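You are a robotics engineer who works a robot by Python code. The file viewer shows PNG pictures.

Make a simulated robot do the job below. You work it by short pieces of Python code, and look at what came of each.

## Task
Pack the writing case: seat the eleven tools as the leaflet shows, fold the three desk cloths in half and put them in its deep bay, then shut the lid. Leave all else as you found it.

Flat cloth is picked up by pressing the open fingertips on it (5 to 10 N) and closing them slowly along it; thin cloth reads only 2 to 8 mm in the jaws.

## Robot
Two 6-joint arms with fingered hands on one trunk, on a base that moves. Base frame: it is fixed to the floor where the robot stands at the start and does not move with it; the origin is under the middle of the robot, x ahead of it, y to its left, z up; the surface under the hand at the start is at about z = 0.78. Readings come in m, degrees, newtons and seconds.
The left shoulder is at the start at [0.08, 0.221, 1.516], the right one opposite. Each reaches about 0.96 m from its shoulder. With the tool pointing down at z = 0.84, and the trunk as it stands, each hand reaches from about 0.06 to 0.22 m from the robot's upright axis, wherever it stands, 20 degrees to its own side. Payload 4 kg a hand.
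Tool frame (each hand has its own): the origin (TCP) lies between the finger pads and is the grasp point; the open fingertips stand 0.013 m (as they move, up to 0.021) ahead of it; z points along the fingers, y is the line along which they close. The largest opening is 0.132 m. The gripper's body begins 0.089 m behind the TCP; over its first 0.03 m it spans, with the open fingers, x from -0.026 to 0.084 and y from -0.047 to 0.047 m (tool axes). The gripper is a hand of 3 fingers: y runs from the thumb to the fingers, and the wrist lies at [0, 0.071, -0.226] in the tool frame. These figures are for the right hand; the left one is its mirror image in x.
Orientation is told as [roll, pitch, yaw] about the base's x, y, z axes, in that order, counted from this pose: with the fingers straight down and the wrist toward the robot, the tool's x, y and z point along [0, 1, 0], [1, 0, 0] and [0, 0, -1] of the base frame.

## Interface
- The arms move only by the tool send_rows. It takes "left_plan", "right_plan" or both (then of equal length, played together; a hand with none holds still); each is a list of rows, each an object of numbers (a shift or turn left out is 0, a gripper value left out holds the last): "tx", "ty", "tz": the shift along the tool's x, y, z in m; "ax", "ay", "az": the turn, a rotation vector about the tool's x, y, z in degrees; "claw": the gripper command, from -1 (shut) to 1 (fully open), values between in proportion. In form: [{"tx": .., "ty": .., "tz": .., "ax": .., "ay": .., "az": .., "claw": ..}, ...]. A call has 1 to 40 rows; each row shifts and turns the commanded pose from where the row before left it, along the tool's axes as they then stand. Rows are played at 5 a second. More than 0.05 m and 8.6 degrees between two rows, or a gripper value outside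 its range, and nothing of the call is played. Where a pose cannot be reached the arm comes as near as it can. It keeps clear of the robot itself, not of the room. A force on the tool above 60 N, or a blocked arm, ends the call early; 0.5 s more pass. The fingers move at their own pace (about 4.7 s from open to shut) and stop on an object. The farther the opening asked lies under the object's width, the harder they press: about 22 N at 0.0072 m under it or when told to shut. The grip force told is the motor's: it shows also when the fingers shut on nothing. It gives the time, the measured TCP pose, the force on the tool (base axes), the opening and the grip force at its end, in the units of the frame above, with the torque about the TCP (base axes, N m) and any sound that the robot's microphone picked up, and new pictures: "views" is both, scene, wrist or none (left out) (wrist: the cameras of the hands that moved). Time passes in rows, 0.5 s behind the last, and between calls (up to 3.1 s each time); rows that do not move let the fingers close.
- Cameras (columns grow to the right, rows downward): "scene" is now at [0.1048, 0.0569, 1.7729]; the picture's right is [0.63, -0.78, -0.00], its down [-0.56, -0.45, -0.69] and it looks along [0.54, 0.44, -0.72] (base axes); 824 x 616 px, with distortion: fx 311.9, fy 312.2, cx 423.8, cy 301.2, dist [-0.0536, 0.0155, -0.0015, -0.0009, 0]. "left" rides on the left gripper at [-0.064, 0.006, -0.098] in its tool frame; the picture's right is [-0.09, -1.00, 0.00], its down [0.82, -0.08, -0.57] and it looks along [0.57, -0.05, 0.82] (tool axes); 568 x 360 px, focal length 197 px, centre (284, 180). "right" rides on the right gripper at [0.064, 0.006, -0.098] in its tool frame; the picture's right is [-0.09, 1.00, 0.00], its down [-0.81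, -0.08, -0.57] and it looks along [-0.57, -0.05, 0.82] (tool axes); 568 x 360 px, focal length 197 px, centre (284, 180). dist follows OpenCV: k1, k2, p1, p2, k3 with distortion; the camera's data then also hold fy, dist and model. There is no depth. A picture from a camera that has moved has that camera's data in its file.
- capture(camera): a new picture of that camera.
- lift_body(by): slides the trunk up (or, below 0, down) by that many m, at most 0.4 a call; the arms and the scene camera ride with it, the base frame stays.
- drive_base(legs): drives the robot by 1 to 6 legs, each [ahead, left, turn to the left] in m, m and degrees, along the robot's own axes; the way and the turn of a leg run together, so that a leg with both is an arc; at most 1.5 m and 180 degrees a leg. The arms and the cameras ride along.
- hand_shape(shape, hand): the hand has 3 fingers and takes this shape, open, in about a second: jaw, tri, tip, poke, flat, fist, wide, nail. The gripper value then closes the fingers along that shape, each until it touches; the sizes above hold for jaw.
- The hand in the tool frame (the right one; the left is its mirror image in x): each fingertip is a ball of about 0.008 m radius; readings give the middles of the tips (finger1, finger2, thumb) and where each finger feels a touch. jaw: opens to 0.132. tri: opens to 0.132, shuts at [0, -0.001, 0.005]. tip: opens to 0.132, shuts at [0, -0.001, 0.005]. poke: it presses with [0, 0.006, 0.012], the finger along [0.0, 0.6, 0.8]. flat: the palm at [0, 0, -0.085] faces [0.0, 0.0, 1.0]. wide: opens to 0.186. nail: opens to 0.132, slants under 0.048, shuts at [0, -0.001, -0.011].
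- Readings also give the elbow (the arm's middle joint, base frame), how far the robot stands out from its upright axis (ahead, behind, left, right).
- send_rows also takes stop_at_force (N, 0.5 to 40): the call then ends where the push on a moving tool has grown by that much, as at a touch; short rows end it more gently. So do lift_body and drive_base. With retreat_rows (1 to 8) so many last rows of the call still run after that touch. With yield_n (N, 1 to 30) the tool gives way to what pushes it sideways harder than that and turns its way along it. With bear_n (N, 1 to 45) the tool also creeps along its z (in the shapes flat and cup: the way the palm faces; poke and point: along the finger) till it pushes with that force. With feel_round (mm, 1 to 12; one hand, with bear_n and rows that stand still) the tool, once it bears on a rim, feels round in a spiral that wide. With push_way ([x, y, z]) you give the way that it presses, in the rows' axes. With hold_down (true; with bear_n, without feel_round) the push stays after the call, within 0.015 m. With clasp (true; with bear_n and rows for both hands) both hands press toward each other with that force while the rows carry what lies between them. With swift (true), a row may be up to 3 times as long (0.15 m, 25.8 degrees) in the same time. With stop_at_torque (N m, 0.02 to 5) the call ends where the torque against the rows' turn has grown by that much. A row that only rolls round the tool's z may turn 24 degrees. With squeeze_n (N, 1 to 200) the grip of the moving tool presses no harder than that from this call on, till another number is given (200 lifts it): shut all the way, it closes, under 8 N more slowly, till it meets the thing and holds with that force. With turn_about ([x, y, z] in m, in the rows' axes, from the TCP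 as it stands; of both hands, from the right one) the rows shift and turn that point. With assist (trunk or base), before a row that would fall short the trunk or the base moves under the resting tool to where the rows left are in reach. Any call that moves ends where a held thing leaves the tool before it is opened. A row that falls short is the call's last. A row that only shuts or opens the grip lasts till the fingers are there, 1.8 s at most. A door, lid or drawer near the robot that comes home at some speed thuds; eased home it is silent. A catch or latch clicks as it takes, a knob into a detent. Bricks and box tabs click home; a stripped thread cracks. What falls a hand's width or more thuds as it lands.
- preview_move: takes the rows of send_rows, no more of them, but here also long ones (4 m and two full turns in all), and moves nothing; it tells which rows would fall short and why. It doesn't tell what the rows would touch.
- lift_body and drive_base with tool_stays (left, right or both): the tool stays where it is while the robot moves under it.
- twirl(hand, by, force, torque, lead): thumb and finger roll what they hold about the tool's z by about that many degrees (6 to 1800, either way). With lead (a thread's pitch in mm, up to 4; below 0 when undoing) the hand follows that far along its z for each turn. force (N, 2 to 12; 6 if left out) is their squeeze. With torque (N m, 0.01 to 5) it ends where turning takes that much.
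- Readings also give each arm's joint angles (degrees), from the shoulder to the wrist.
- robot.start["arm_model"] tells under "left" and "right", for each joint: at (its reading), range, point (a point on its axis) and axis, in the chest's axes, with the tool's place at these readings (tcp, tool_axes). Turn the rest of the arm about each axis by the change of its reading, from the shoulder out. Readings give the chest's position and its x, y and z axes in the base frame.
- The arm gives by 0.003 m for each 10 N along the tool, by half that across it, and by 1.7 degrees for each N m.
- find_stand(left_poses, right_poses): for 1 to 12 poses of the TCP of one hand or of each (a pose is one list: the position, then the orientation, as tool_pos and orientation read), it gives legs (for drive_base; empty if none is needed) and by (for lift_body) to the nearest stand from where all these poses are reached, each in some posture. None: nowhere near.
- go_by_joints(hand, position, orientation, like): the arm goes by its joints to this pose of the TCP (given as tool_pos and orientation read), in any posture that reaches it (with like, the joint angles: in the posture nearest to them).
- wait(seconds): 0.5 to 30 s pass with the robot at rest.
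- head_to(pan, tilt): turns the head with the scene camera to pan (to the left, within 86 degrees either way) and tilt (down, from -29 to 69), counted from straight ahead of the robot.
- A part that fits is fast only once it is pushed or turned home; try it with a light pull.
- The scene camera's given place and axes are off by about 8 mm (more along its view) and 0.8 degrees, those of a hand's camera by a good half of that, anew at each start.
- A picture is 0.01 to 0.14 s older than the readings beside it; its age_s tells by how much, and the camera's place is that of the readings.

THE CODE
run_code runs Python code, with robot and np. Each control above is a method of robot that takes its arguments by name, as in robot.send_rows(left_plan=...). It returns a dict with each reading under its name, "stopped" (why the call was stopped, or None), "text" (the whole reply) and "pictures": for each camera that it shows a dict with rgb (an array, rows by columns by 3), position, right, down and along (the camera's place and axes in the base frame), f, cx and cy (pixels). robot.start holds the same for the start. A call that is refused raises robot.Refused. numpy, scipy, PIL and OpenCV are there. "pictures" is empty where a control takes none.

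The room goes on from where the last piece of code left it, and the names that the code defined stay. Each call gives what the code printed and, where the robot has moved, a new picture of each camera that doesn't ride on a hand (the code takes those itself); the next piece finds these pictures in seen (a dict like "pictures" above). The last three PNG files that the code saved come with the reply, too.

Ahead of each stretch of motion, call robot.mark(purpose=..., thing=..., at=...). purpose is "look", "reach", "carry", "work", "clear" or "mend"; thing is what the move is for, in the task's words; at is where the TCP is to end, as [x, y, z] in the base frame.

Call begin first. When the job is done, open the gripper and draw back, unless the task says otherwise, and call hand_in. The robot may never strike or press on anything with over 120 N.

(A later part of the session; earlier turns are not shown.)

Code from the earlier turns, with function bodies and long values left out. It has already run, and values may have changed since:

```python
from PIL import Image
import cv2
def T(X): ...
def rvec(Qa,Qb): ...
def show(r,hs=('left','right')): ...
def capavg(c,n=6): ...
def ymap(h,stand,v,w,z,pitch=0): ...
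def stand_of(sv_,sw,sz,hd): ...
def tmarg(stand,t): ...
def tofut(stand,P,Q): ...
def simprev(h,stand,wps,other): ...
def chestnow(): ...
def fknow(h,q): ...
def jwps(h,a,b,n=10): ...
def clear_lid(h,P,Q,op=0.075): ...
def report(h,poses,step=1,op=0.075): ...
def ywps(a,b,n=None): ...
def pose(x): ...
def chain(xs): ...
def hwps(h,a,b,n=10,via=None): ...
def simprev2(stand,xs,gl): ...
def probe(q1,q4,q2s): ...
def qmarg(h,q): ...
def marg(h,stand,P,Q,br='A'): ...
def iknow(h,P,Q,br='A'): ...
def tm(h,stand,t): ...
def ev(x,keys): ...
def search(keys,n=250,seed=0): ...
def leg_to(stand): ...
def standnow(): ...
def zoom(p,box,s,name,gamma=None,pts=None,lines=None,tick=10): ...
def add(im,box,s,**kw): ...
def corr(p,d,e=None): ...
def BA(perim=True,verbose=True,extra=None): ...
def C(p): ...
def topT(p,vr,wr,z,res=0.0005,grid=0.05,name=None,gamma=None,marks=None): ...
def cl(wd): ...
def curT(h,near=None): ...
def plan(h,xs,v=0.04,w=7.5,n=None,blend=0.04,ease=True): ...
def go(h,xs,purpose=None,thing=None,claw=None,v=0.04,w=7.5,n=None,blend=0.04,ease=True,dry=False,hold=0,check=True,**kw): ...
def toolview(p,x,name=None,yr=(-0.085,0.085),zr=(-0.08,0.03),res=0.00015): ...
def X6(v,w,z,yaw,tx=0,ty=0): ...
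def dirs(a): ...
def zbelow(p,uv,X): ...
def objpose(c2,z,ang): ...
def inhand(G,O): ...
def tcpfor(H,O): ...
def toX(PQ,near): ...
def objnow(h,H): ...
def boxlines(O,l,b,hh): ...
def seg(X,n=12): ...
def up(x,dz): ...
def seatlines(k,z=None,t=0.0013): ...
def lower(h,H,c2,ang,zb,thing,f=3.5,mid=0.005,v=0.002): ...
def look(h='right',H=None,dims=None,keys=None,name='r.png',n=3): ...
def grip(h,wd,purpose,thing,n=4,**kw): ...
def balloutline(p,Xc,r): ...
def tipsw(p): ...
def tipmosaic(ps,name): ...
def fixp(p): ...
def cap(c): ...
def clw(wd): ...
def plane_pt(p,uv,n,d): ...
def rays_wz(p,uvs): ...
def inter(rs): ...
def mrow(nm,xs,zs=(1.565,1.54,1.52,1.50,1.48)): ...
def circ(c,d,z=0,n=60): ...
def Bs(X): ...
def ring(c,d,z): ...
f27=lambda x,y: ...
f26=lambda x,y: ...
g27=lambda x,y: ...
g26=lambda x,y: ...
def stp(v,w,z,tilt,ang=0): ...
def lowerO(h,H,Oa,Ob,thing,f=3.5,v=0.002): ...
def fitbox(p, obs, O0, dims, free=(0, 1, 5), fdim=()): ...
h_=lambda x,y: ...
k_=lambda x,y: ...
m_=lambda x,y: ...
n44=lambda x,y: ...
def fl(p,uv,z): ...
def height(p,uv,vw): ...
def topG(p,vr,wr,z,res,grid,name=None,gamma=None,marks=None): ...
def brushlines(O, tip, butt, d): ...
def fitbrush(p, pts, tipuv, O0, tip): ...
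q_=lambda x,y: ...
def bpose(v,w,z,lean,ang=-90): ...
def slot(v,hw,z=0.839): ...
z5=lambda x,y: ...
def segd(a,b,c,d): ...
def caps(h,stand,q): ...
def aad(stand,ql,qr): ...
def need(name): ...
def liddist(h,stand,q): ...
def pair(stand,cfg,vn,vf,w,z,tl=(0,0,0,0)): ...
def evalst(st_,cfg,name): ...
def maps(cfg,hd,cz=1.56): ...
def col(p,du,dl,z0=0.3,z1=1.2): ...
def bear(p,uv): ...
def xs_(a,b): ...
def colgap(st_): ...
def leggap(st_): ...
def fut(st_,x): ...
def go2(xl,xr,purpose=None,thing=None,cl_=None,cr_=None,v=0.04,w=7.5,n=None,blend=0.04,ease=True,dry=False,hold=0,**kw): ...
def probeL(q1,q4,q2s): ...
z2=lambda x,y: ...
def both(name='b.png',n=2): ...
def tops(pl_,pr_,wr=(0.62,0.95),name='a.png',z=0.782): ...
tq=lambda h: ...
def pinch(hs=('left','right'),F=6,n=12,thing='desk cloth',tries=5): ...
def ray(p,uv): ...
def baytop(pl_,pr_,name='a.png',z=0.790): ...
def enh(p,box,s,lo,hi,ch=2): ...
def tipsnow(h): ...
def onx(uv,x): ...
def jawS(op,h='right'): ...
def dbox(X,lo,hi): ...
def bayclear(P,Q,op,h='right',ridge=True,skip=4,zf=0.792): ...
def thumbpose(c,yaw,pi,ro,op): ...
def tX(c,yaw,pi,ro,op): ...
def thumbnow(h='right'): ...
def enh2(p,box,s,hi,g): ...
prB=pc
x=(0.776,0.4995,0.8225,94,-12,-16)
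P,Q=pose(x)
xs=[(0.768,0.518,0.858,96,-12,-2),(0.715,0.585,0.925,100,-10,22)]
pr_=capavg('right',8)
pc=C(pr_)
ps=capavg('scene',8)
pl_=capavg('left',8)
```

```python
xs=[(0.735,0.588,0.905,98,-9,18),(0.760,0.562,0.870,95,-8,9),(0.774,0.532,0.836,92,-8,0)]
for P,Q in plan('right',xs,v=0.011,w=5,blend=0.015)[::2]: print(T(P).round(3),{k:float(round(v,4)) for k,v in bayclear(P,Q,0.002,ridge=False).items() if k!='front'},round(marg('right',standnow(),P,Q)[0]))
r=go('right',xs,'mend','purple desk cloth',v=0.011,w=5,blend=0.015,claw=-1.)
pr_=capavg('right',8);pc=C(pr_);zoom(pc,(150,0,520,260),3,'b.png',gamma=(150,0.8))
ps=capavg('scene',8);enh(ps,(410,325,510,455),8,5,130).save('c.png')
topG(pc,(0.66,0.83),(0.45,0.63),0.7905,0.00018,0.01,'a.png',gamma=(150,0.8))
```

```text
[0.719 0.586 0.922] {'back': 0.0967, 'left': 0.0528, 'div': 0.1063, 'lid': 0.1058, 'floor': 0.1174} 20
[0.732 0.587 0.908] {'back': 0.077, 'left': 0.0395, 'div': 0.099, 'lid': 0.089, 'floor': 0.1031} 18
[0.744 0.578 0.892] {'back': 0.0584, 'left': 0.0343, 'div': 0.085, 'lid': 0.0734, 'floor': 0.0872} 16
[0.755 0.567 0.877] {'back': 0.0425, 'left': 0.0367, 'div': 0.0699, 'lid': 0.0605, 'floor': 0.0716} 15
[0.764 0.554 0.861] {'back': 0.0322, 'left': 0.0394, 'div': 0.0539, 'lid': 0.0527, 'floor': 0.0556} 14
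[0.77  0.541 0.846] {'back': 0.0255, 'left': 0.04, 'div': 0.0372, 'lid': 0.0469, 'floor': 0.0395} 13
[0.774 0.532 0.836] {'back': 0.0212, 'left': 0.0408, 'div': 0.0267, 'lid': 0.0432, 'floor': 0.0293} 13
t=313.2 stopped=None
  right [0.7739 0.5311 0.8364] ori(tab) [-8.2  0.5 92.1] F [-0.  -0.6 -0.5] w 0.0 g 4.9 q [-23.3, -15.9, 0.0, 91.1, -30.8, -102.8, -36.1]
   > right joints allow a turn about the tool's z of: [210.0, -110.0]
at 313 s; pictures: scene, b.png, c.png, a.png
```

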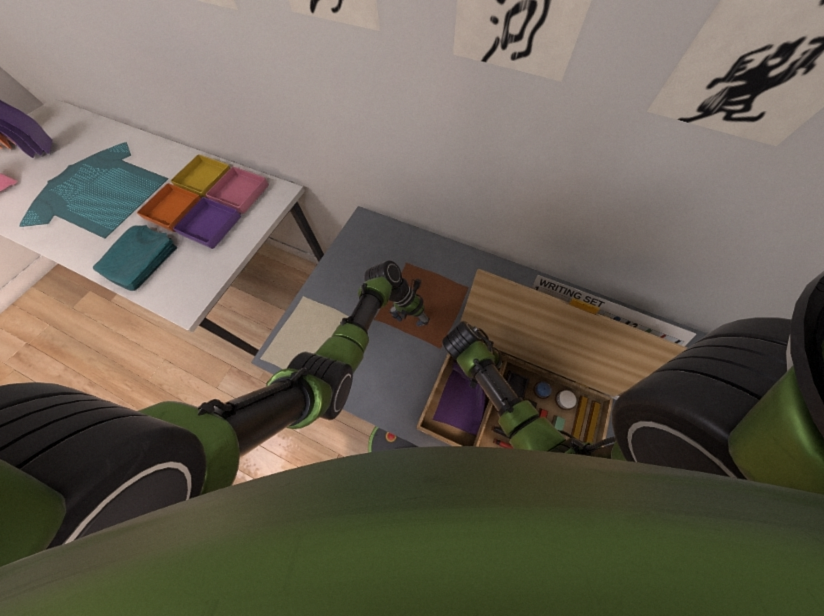

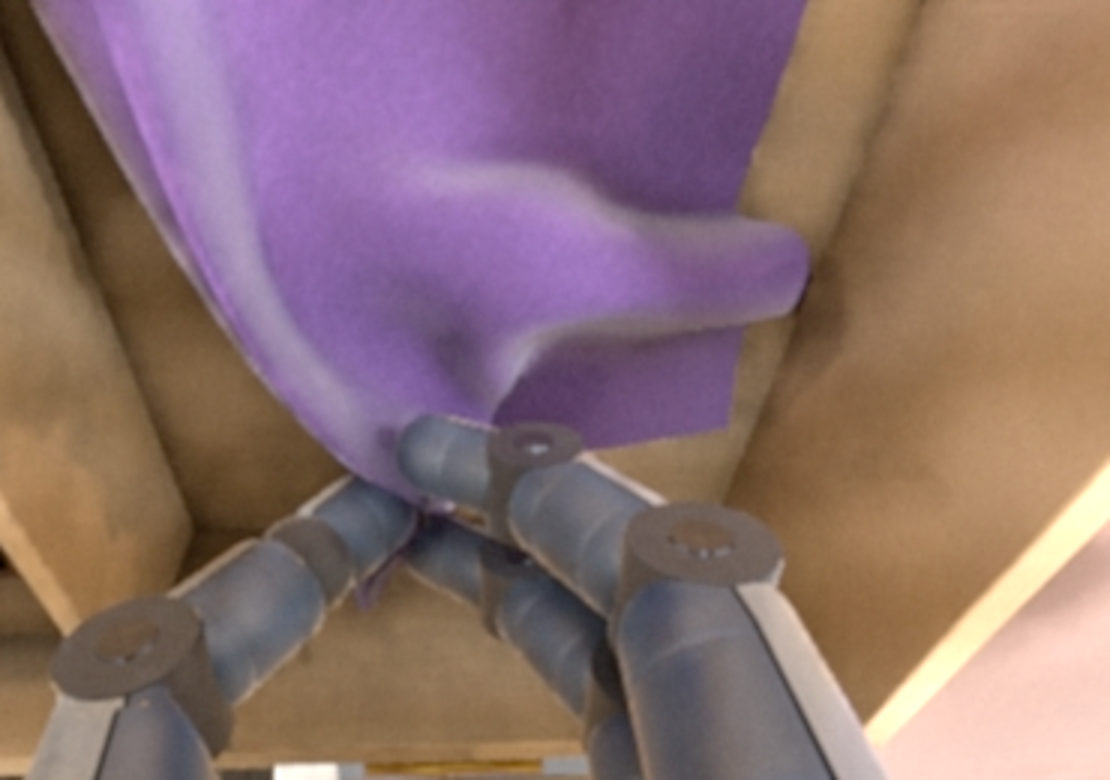

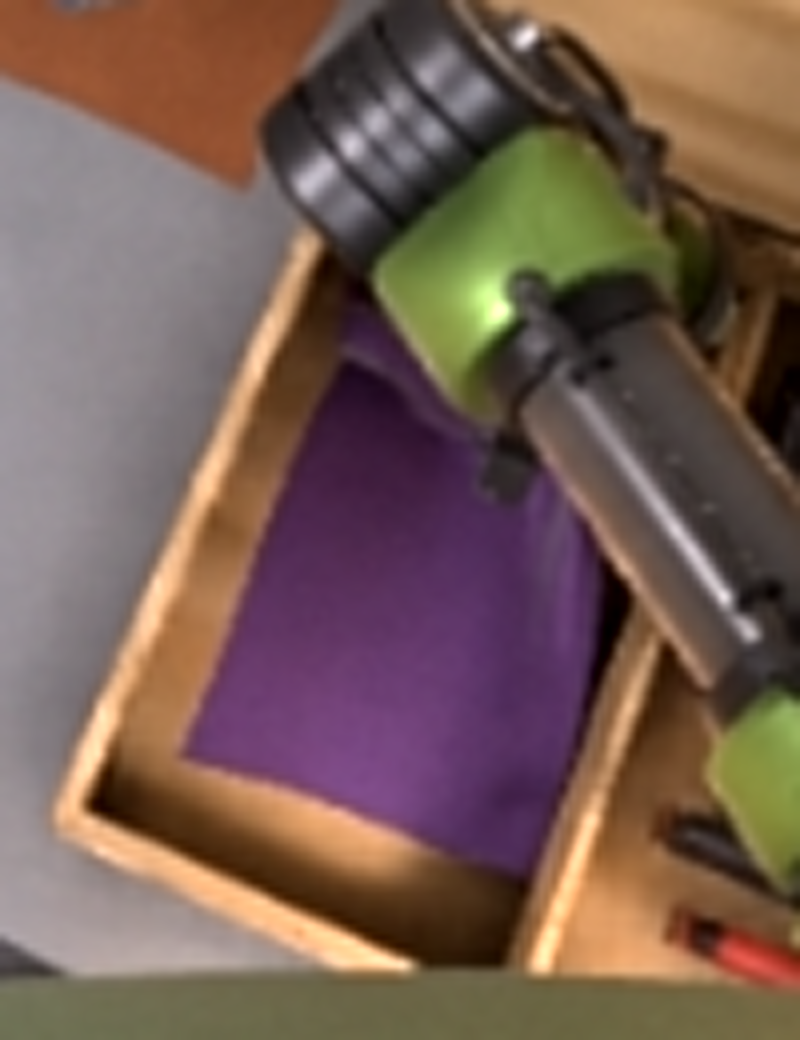

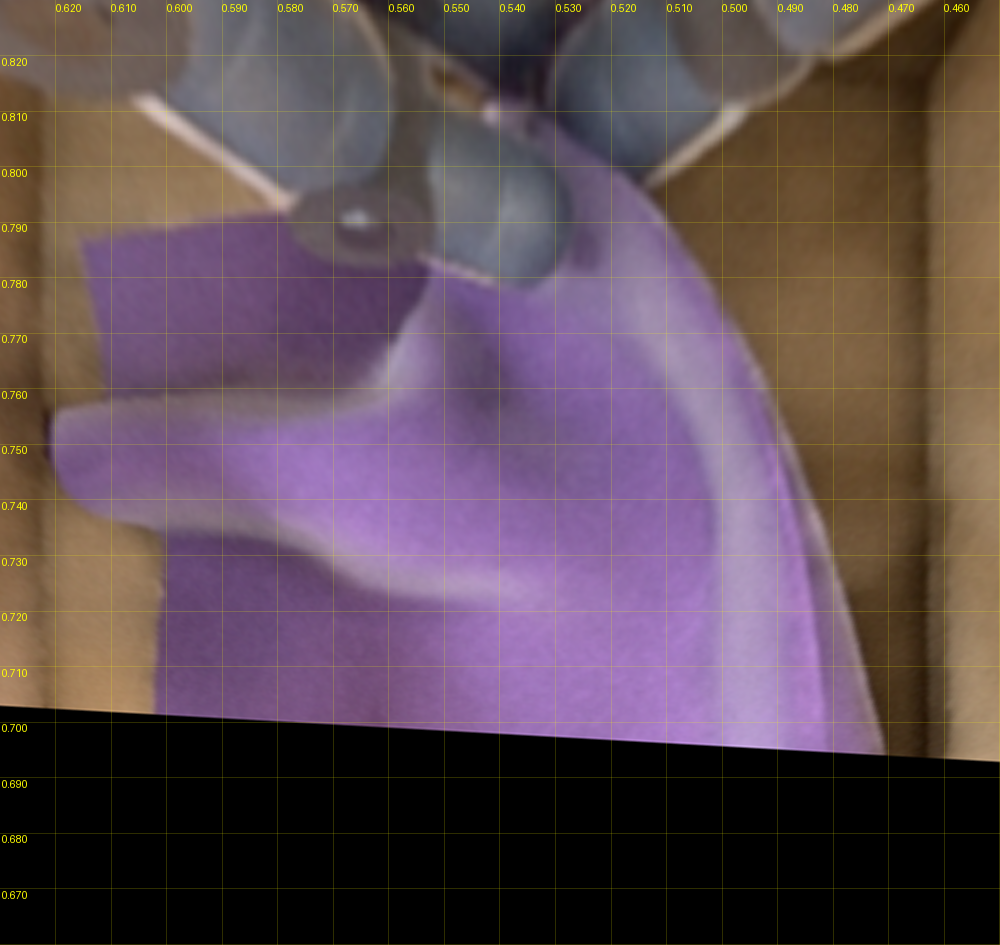

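```python
xs=[(0.779,0.513,0.822,92,-8,-7),(0.780,0.5065,0.812,92,-8,-12)]
r=go('right',xs,'mend','purple desk cloth',v=0.008,w=4,blend=0.008,claw=-1.)
pr_=capavg('right',8);pc=C(pr_);zoom(pc,(150,0,520,260),3,'b.png',gamma=(150,0.8))
ps=capavg('scene',8);topG(C(ps),(0.52,0.83),(0.45,0.64),0.7905,0.0004,0.02,'c.png',gamma=(130,0.8))
topG(pc,(0.66,0.83),(0.45,0.63),0.7905,0.00018,0.01,'a.png',gamma=(150,0.8))
```

```text
t=314.9 stopped=None
  right [0.78   0.5065 0.8117] ori(tab) [-7.8 12.1 89.9] F [ 0.2 -0.3  0. ] w 0.0 g 5.1 q [-24.1, -9.8, 0.0, 77.8, -35.5, -107.5, -33.1]
   > right joints allow a turn about the tool's z of: [210.0, -120.0]
at 315 s; pictures: scene, b.png, c.png, a.png
```

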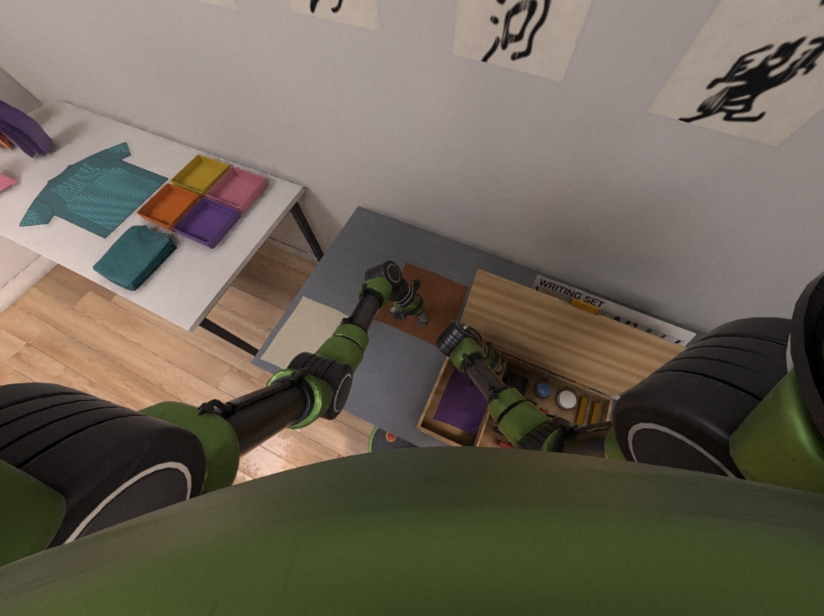

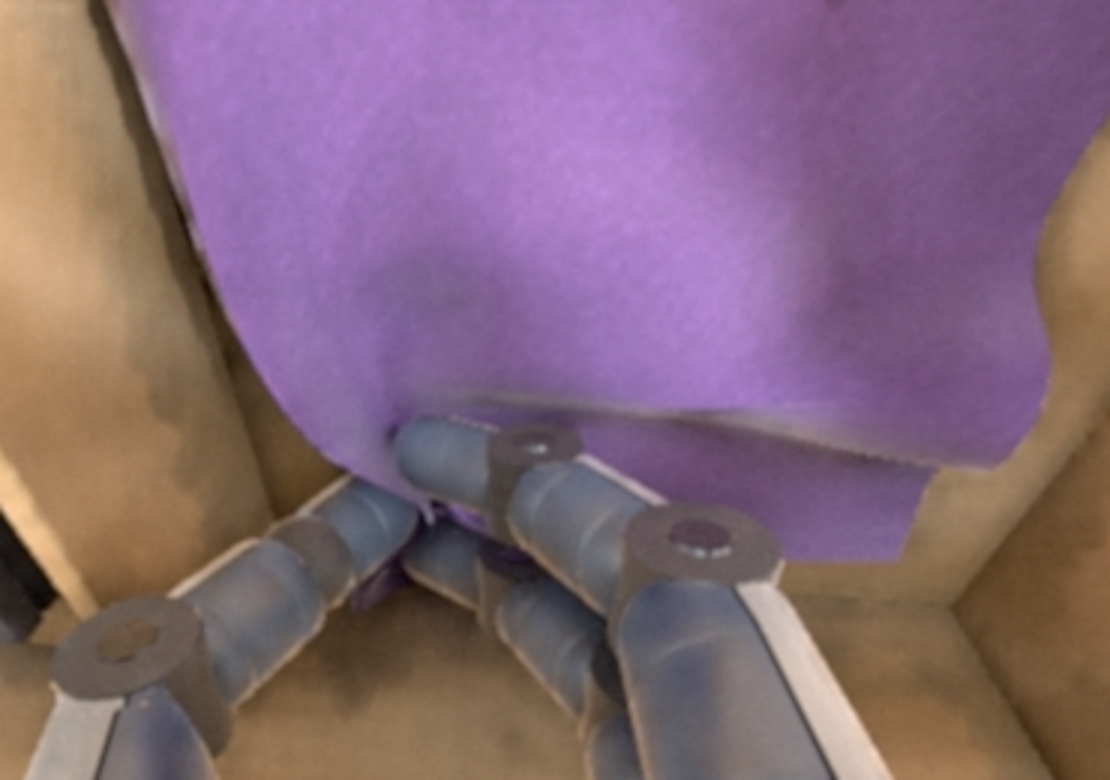

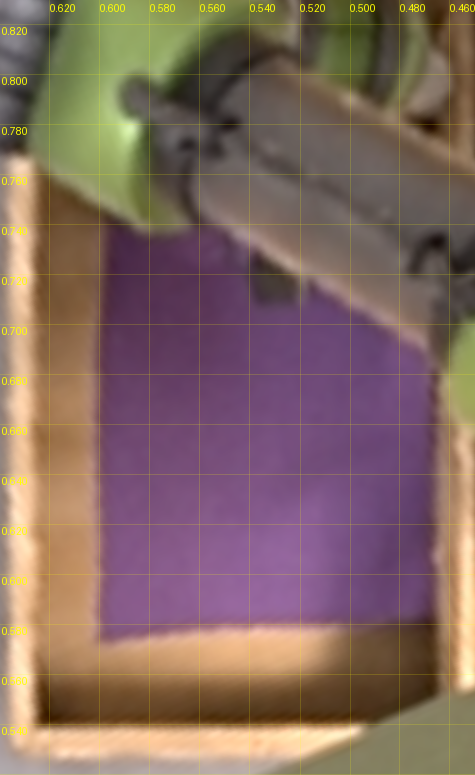

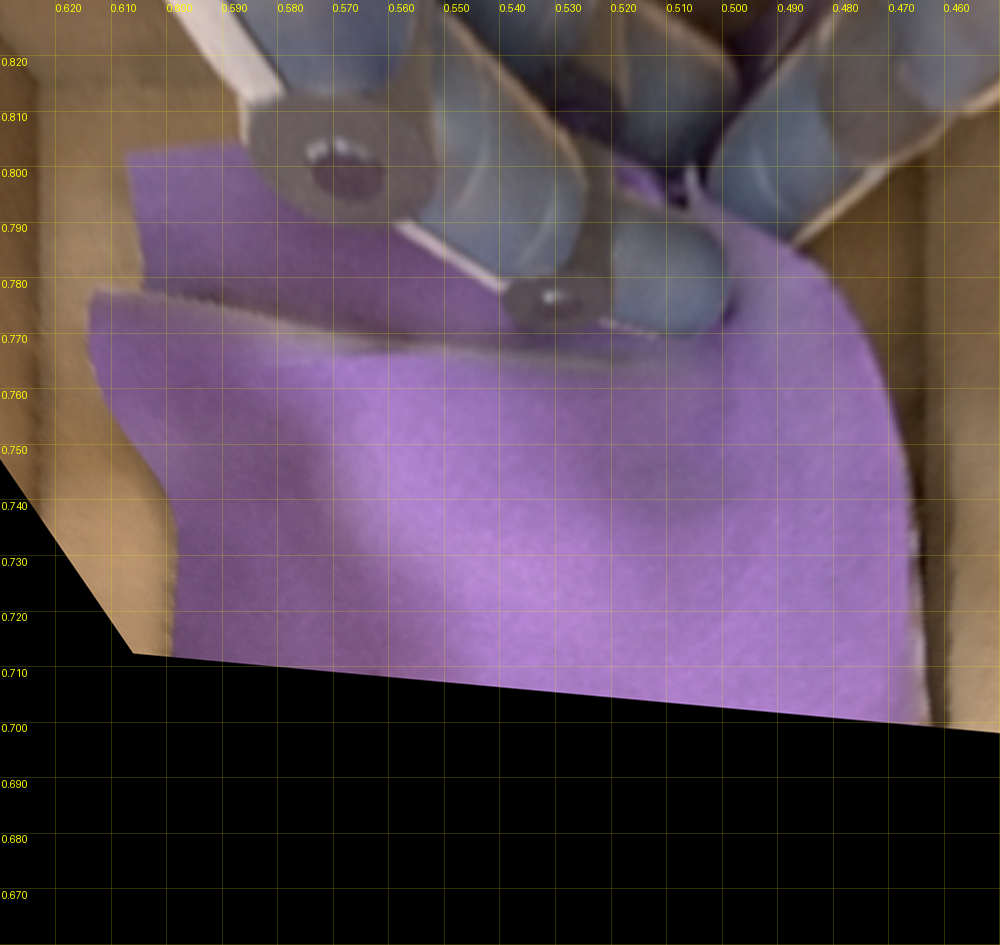

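```python
for x in [(0.625,0.548,0.806,90,0,1),(0.595,0.555,0.806,90,0,1),(0.66,0.54,0.85,90,-3,5)]:
    P,Q=pose(x);m,q=marg('right',standnow(),P,Q);print(x,{k:float(round(v,4)) for k,v in bayclear(P,Q,0.02,ridge=False,skip=0).items()},round(m),q.round())
r=grip('right',0.017,'clear','purple desk cloth',1,squeeze_n=200)
xs=[(0.779,0.512,0.838,92,-8,-6),(0.765,0.535,0.862,90,-6,6)]
r=go('right',xs,'clear','purple desk cloth',v=0.016,w=7,blend=0.012)
pr_=capavg('right',10);pc=C(pr_);enh(pr_,(150,0,450,220),3.8,10,130).save('b.png')
topG(pc,(0.66,0.83),(0.45,0.63),0.7905,0.00018,0.01,'a.png',gamma=(150,0.8))
```

```text
(0.625, 0.548, 0.806, 90, 0, 1) {'back': 0.1653, 'left': 0.0181, 'front': 0.0338, 'div': 0.0243, 'lid': 0.1802, 'floor': 0.0012} 7 [ -50.  -20.    0.   90.   -7. -108.  -11.]
(0.595, 0.555, 0.806, 90, 0, 1) {'back': 0.1953, 'left': 0.0111, 'front': 0.0286, 'div': 0.0313, 'lid': 0.2094, 'floor': 0.0012} 7 [ -58.  -20.    0.   89.   -2. -108.   -3.]
(0.66, 0.54, 0.85, 90, -3, 5) {'back': 0.134, 'left': 0.0405, 'front': 0.0833, 'div': 0.0338, 'lid': 0.1532, 'floor': 0.0439} 7 [ -42.  -26.    0.  102.  -14. -108.  -19.]
t=315.8 stopped=None
  right [0.7802 0.5067 0.8117] ori(tab) [-7.8 12.1 89.9] F [ 0.2 -0.2 -0.2] w 0.0183 g 0.0 q [-24.0, -9.8, 0.0, 77.8, -35.5, -107.5, -33.1]
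   > left_mean force: [0.15, -0.47, 0.23]
   > right_mean force: [0.3, -0.23, -0.19]
   > right joints allow a turn about the tool's z of: [210.0, -120.0]
[[0.0118, 0.0176, 0.0048], [-0.0124, 0.0162, 0.0048], [-0.0001, -0.0178, 0.0045]]
t=317.5 stopped=None
  right [0.7651 0.5343 0.8622] ori(tab) [-5.9 -5.7 91. ] F [ 1.1 -1.  -0.2] w 0.0183 g 0.0 q [-19.9, -19.7, 0.0, 99.8, -26.5, -102.6, -40.2]
   > right joints allow a turn about the tool's z of: [220.0, -110.0]
at 317 s; pictures: scene, b.png, a.png
```

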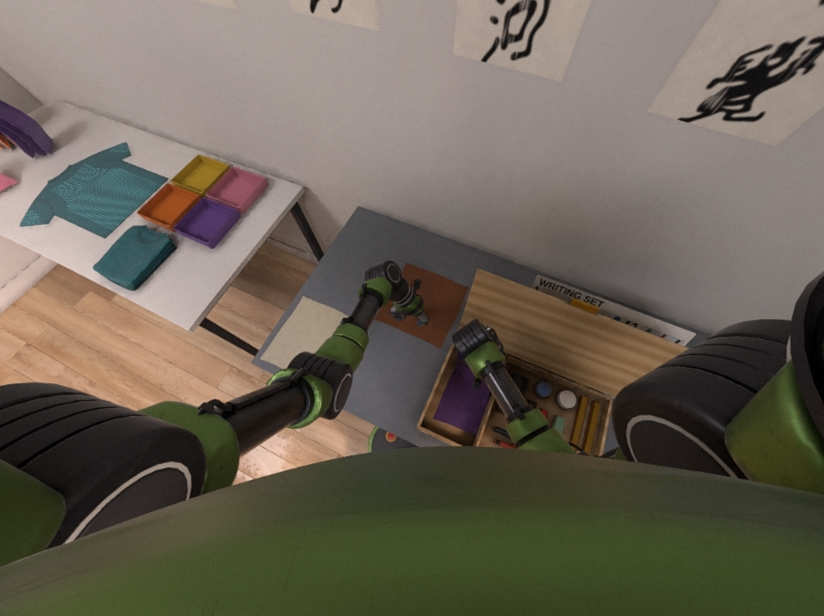

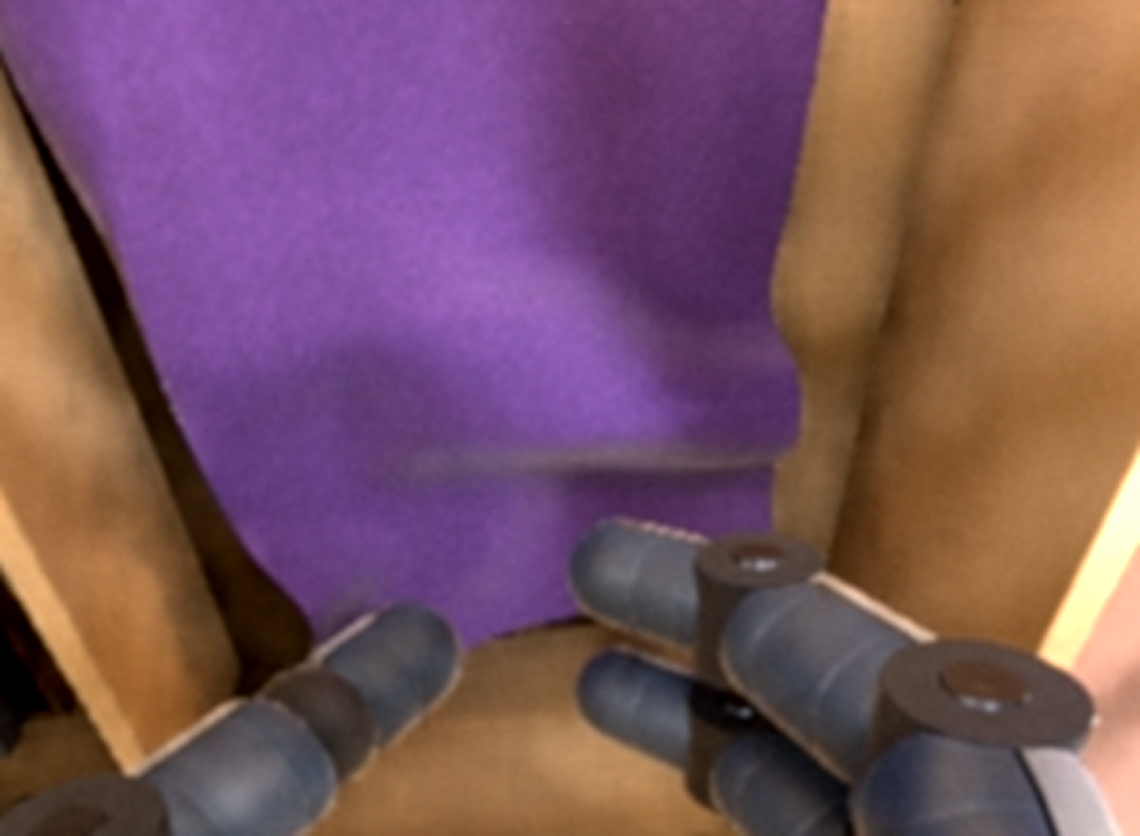

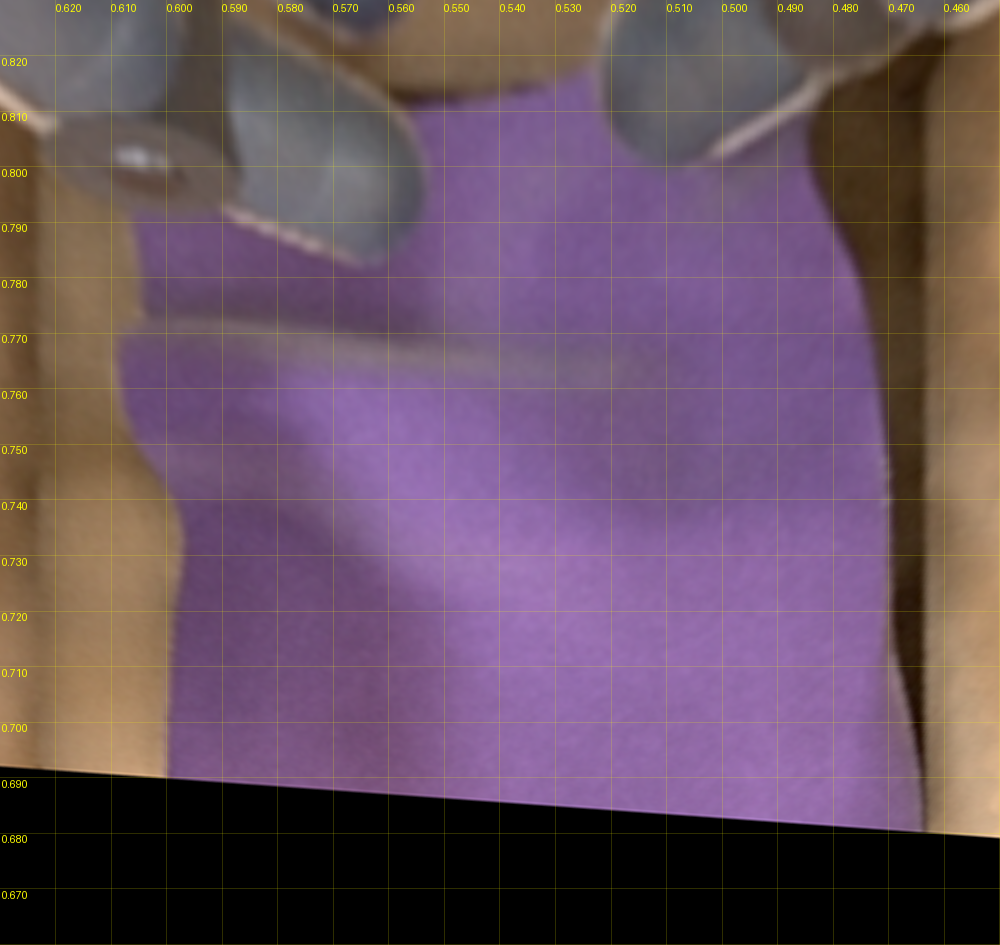

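```python
r=go('right',[(0.66,0.548,0.845,90,-2,4),(0.627,0.552,0.816,90,0,1.5)],'mend','purple desk cloth',v=0.025,w=7,blend=0.025)
r=go('right',[(0.625,0.552,0.802,90,0,1.5)],None,None,v=0.004,ease=False,stop_at_force=3)
x=curT('right',90);print(x)
pr_=capavg('right',4);zoom(pr_,(0,0,568,360),2,'b.png',gamma=(150,0.8))
```

```text
t=319.5 stopped=None
  right [0.6268 0.5532 0.8155] ori(tab) [-0.3 -1.6 89.8] F [ 0.2 -0.7 -0.3] w 0.0183 g 0.1 q [-49.8, -19.7, 0.0, 91.0, -7.4, -108.9, -10.7]
   > right joints allow a turn about the tool's z of: [180.0, -150.0]
t=321.0 stopped=stopped in row 4 (right hand): the force on the tool changed by as much as was asked; the commanded pose now lies on the row's line, as far along as the tool got
  right [0.6253 0.5519 0.8043] ori(tab) [-0.1 -1.6 89.8] F [-0.5 -1.   4. ] w 0.0177 g 0.1 q [-50.0, -19.1, 0.0, 88.5, -7.1, -107.1, -10.3]
   > right joints allow a turn about the tool's z of: [180.0, -150.0]
   > stopped in row 4 (right hand): the force on the tool changed by as much as was asked; the commanded pose now lies on the row's line, as far along as the tool got
[ 0.6253341   0.55193363  0.8043     89.79712908 -0.10562487  1.59963861]
at 321 s; pictures: scene, b.png
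```

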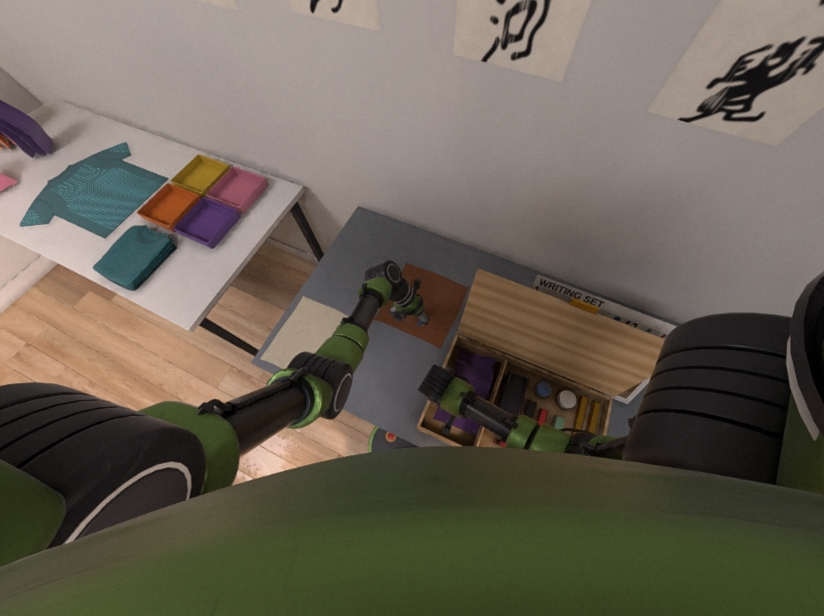

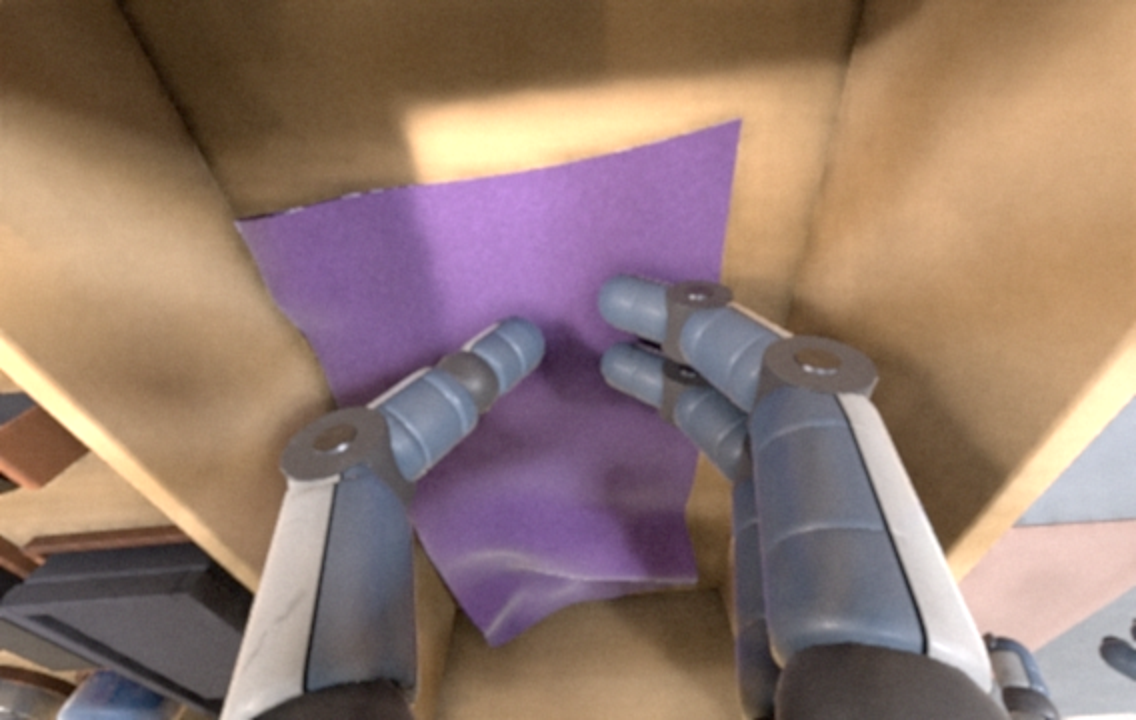

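```python
r=go('right',[(0.597,0.559,0.8043,90,0,1.5)],'mend','purple desk cloth',v=0.006)
pr_=capavg('right',8);zoom(pr_,(0,0,568,360),2,'b.png',gamma=(150,0.8));pc=C(pr_)
ps=capavg('scene',8);topG(C(ps),(0.52,0.83),(0.45,0.64),0.7905,0.0004,0.02,'c.png',gamma=(130,0.8))
topG(pc,(0.52,0.83),(0.45,0.64),0.7905,0.0003,0.02,'a.png',gamma=(150,0.8))
```

```text
t=322.9 stopped=None
  right [0.5973 0.5594 0.8046] ori(tab) [ 0.2 -1.4 90.3] F [ 0.3 -0.9 -0.1] w 0.0191 g 0.1 q [-57.2, -18.4, 0.0, 88.0, -2.4, -108.1, -3.9]
   > right joints allow a turn about the tool's z of: [170.0, -160.0]
at 323 s; pictures: scene, b.png, c.png, a.png
```

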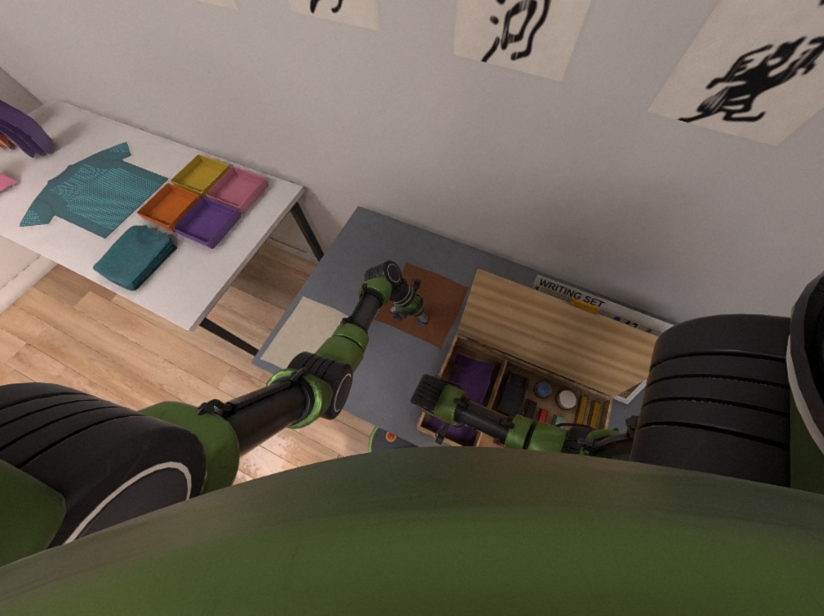

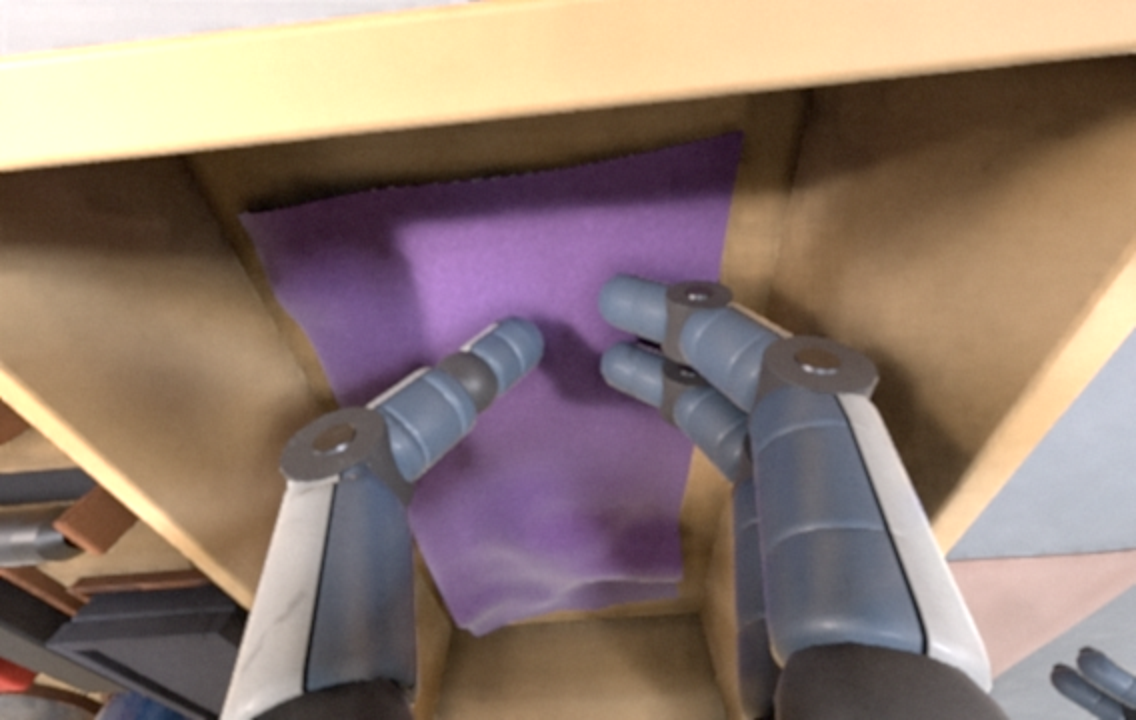

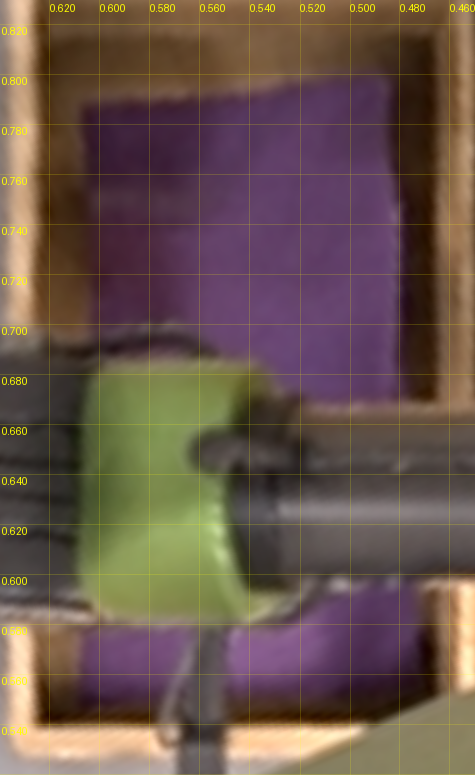

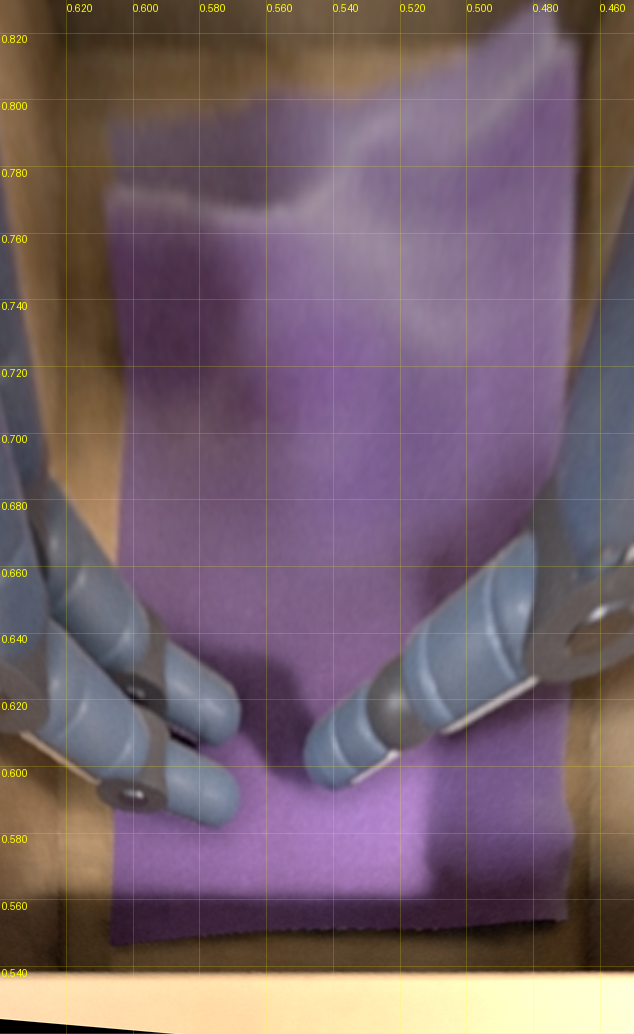

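```python
r=go('right',[(0.60,0.559,0.83,90,0,3),(0.70,0.55,0.875,90,-2,10),(0.80-0.01,0.545,0.895,90,0,16)],'clear','purple desk cloth',v=0.03,w=7,blend=0.025)
pr_=capavg('right',20);pc=C(pr_);enh2(pr_,(170,0,400,190),4.8,130,0.8).save('b.png')
ps=capavg('scene',8);topG(C(ps),(0.52,0.83),(0.45,0.64),0.7905,0.0004,0.02,'c.png',gamma=(130,0.8))
topG(pc,(0.66,0.83),(0.45,0.63),0.7905,0.00018,0.01,'a.png',gamma=(120,0.9))
```

```text
t=325.3 stopped=None
  right [0.7899 0.5437 0.8945] ori(tab) [  0.1 -16.   89.8] F [-0.2  0.3  0.1] w 0.0174 g 0.2 q [-6.6, -18.9, 0.0, 105.8, -19.5, -100.9, -55.4]
   > right joints allow a turn about the tool's z of: [30.0, -100.0]
at 325 s; pictures: scene, b.png, c.png, a.png
```

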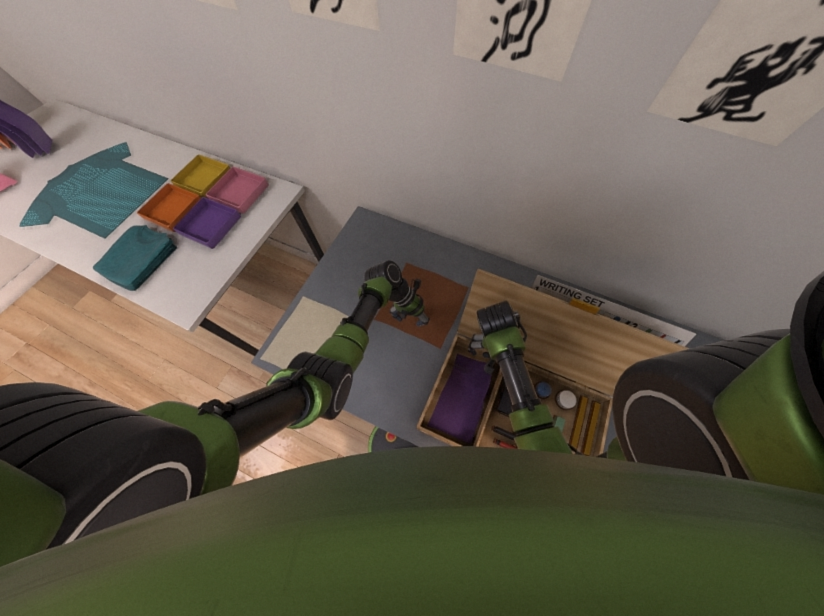

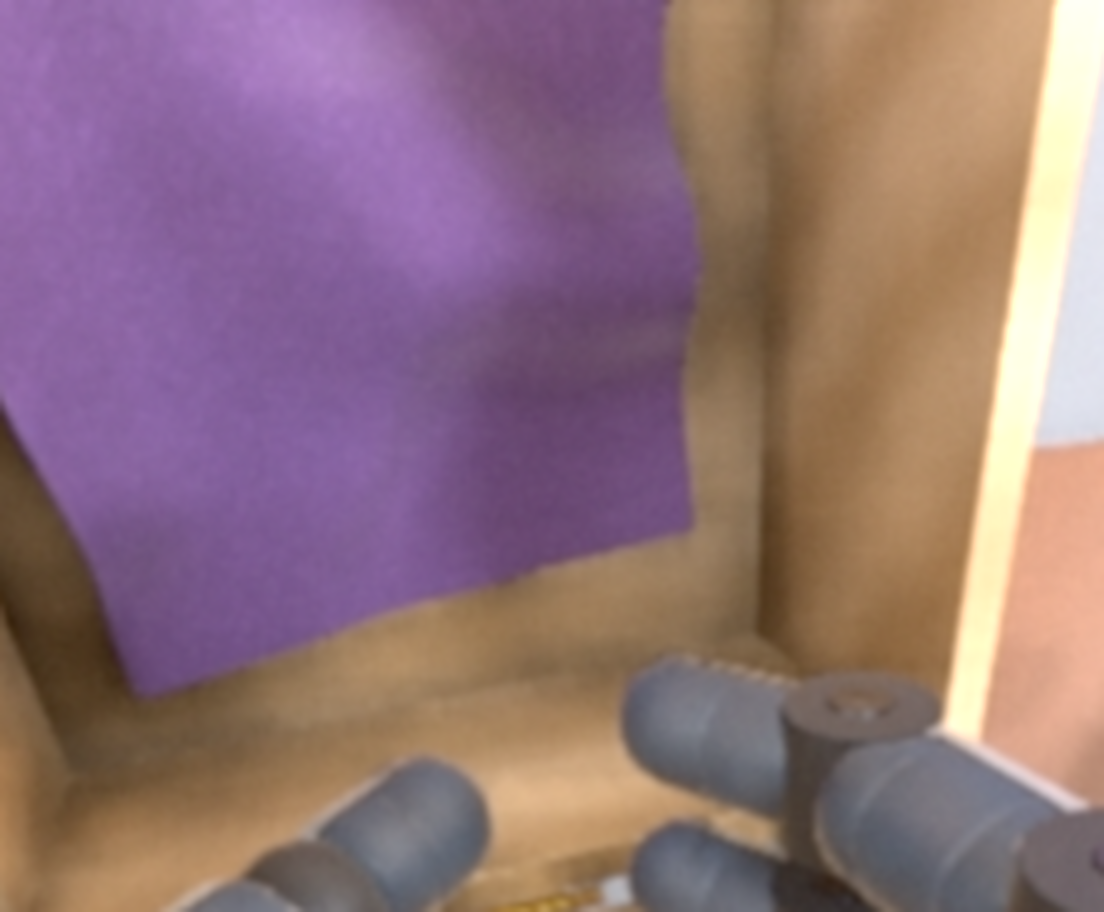

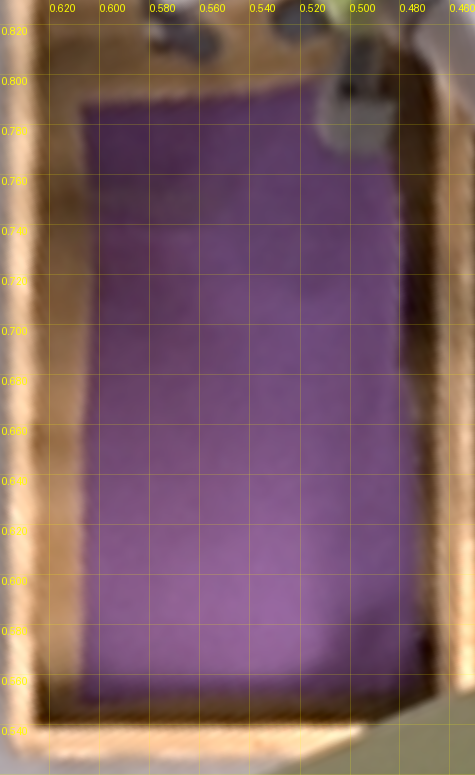

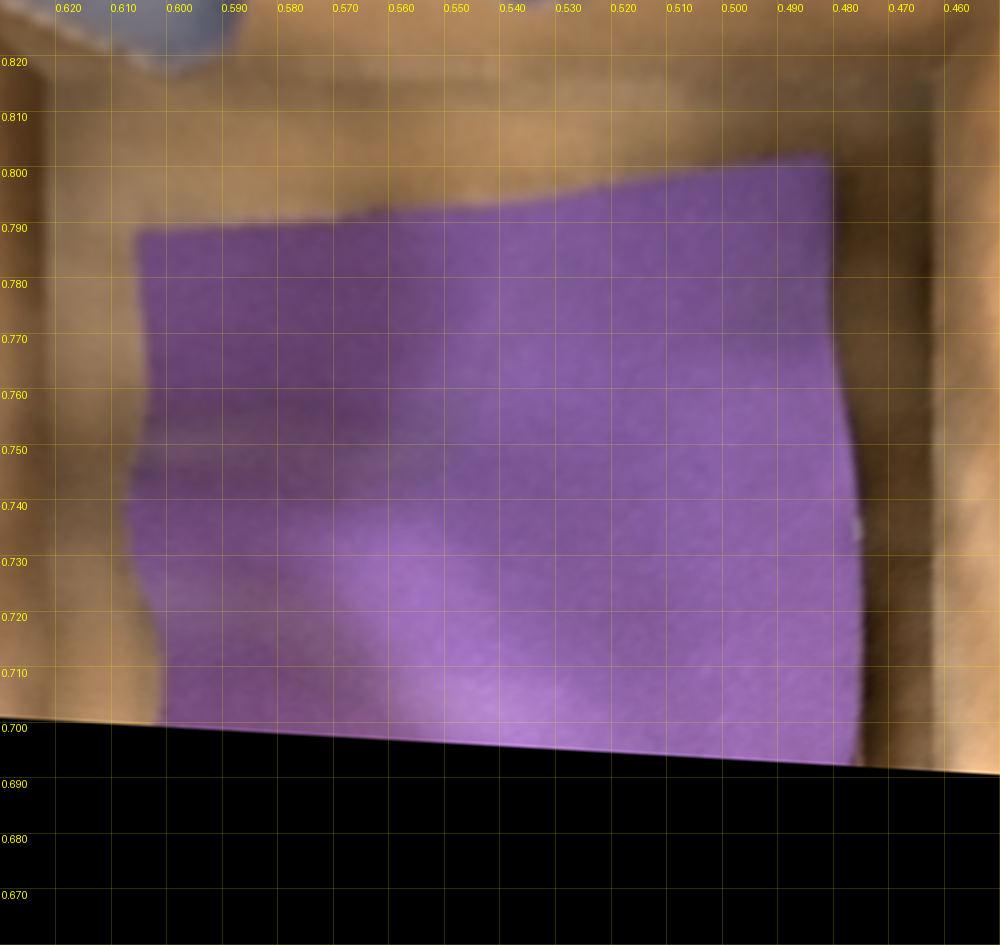

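```python
pr_=capavg('right',60);pc=C(pr_)
enh2(pr_,(240,90,330,140),12,110,0.9).save('a.png')
a=pr_['avg'][0:150,165:330].mean(2);a=cv2.GaussianBlur(a,(0,0),1.0);a=cv2.resize(a,None,fx=6,fy=6,interpolation=cv2.INTER_CUBIC)
lo,hi=np.percentile(a[100:500,150:780],[1,99]);Image.fromarray((255*np.clip((a-lo)/(hi-lo),0,1)).astype('u1')).save('b.png')
```

```text
at 325 s; pictures: a.png, b.png
```

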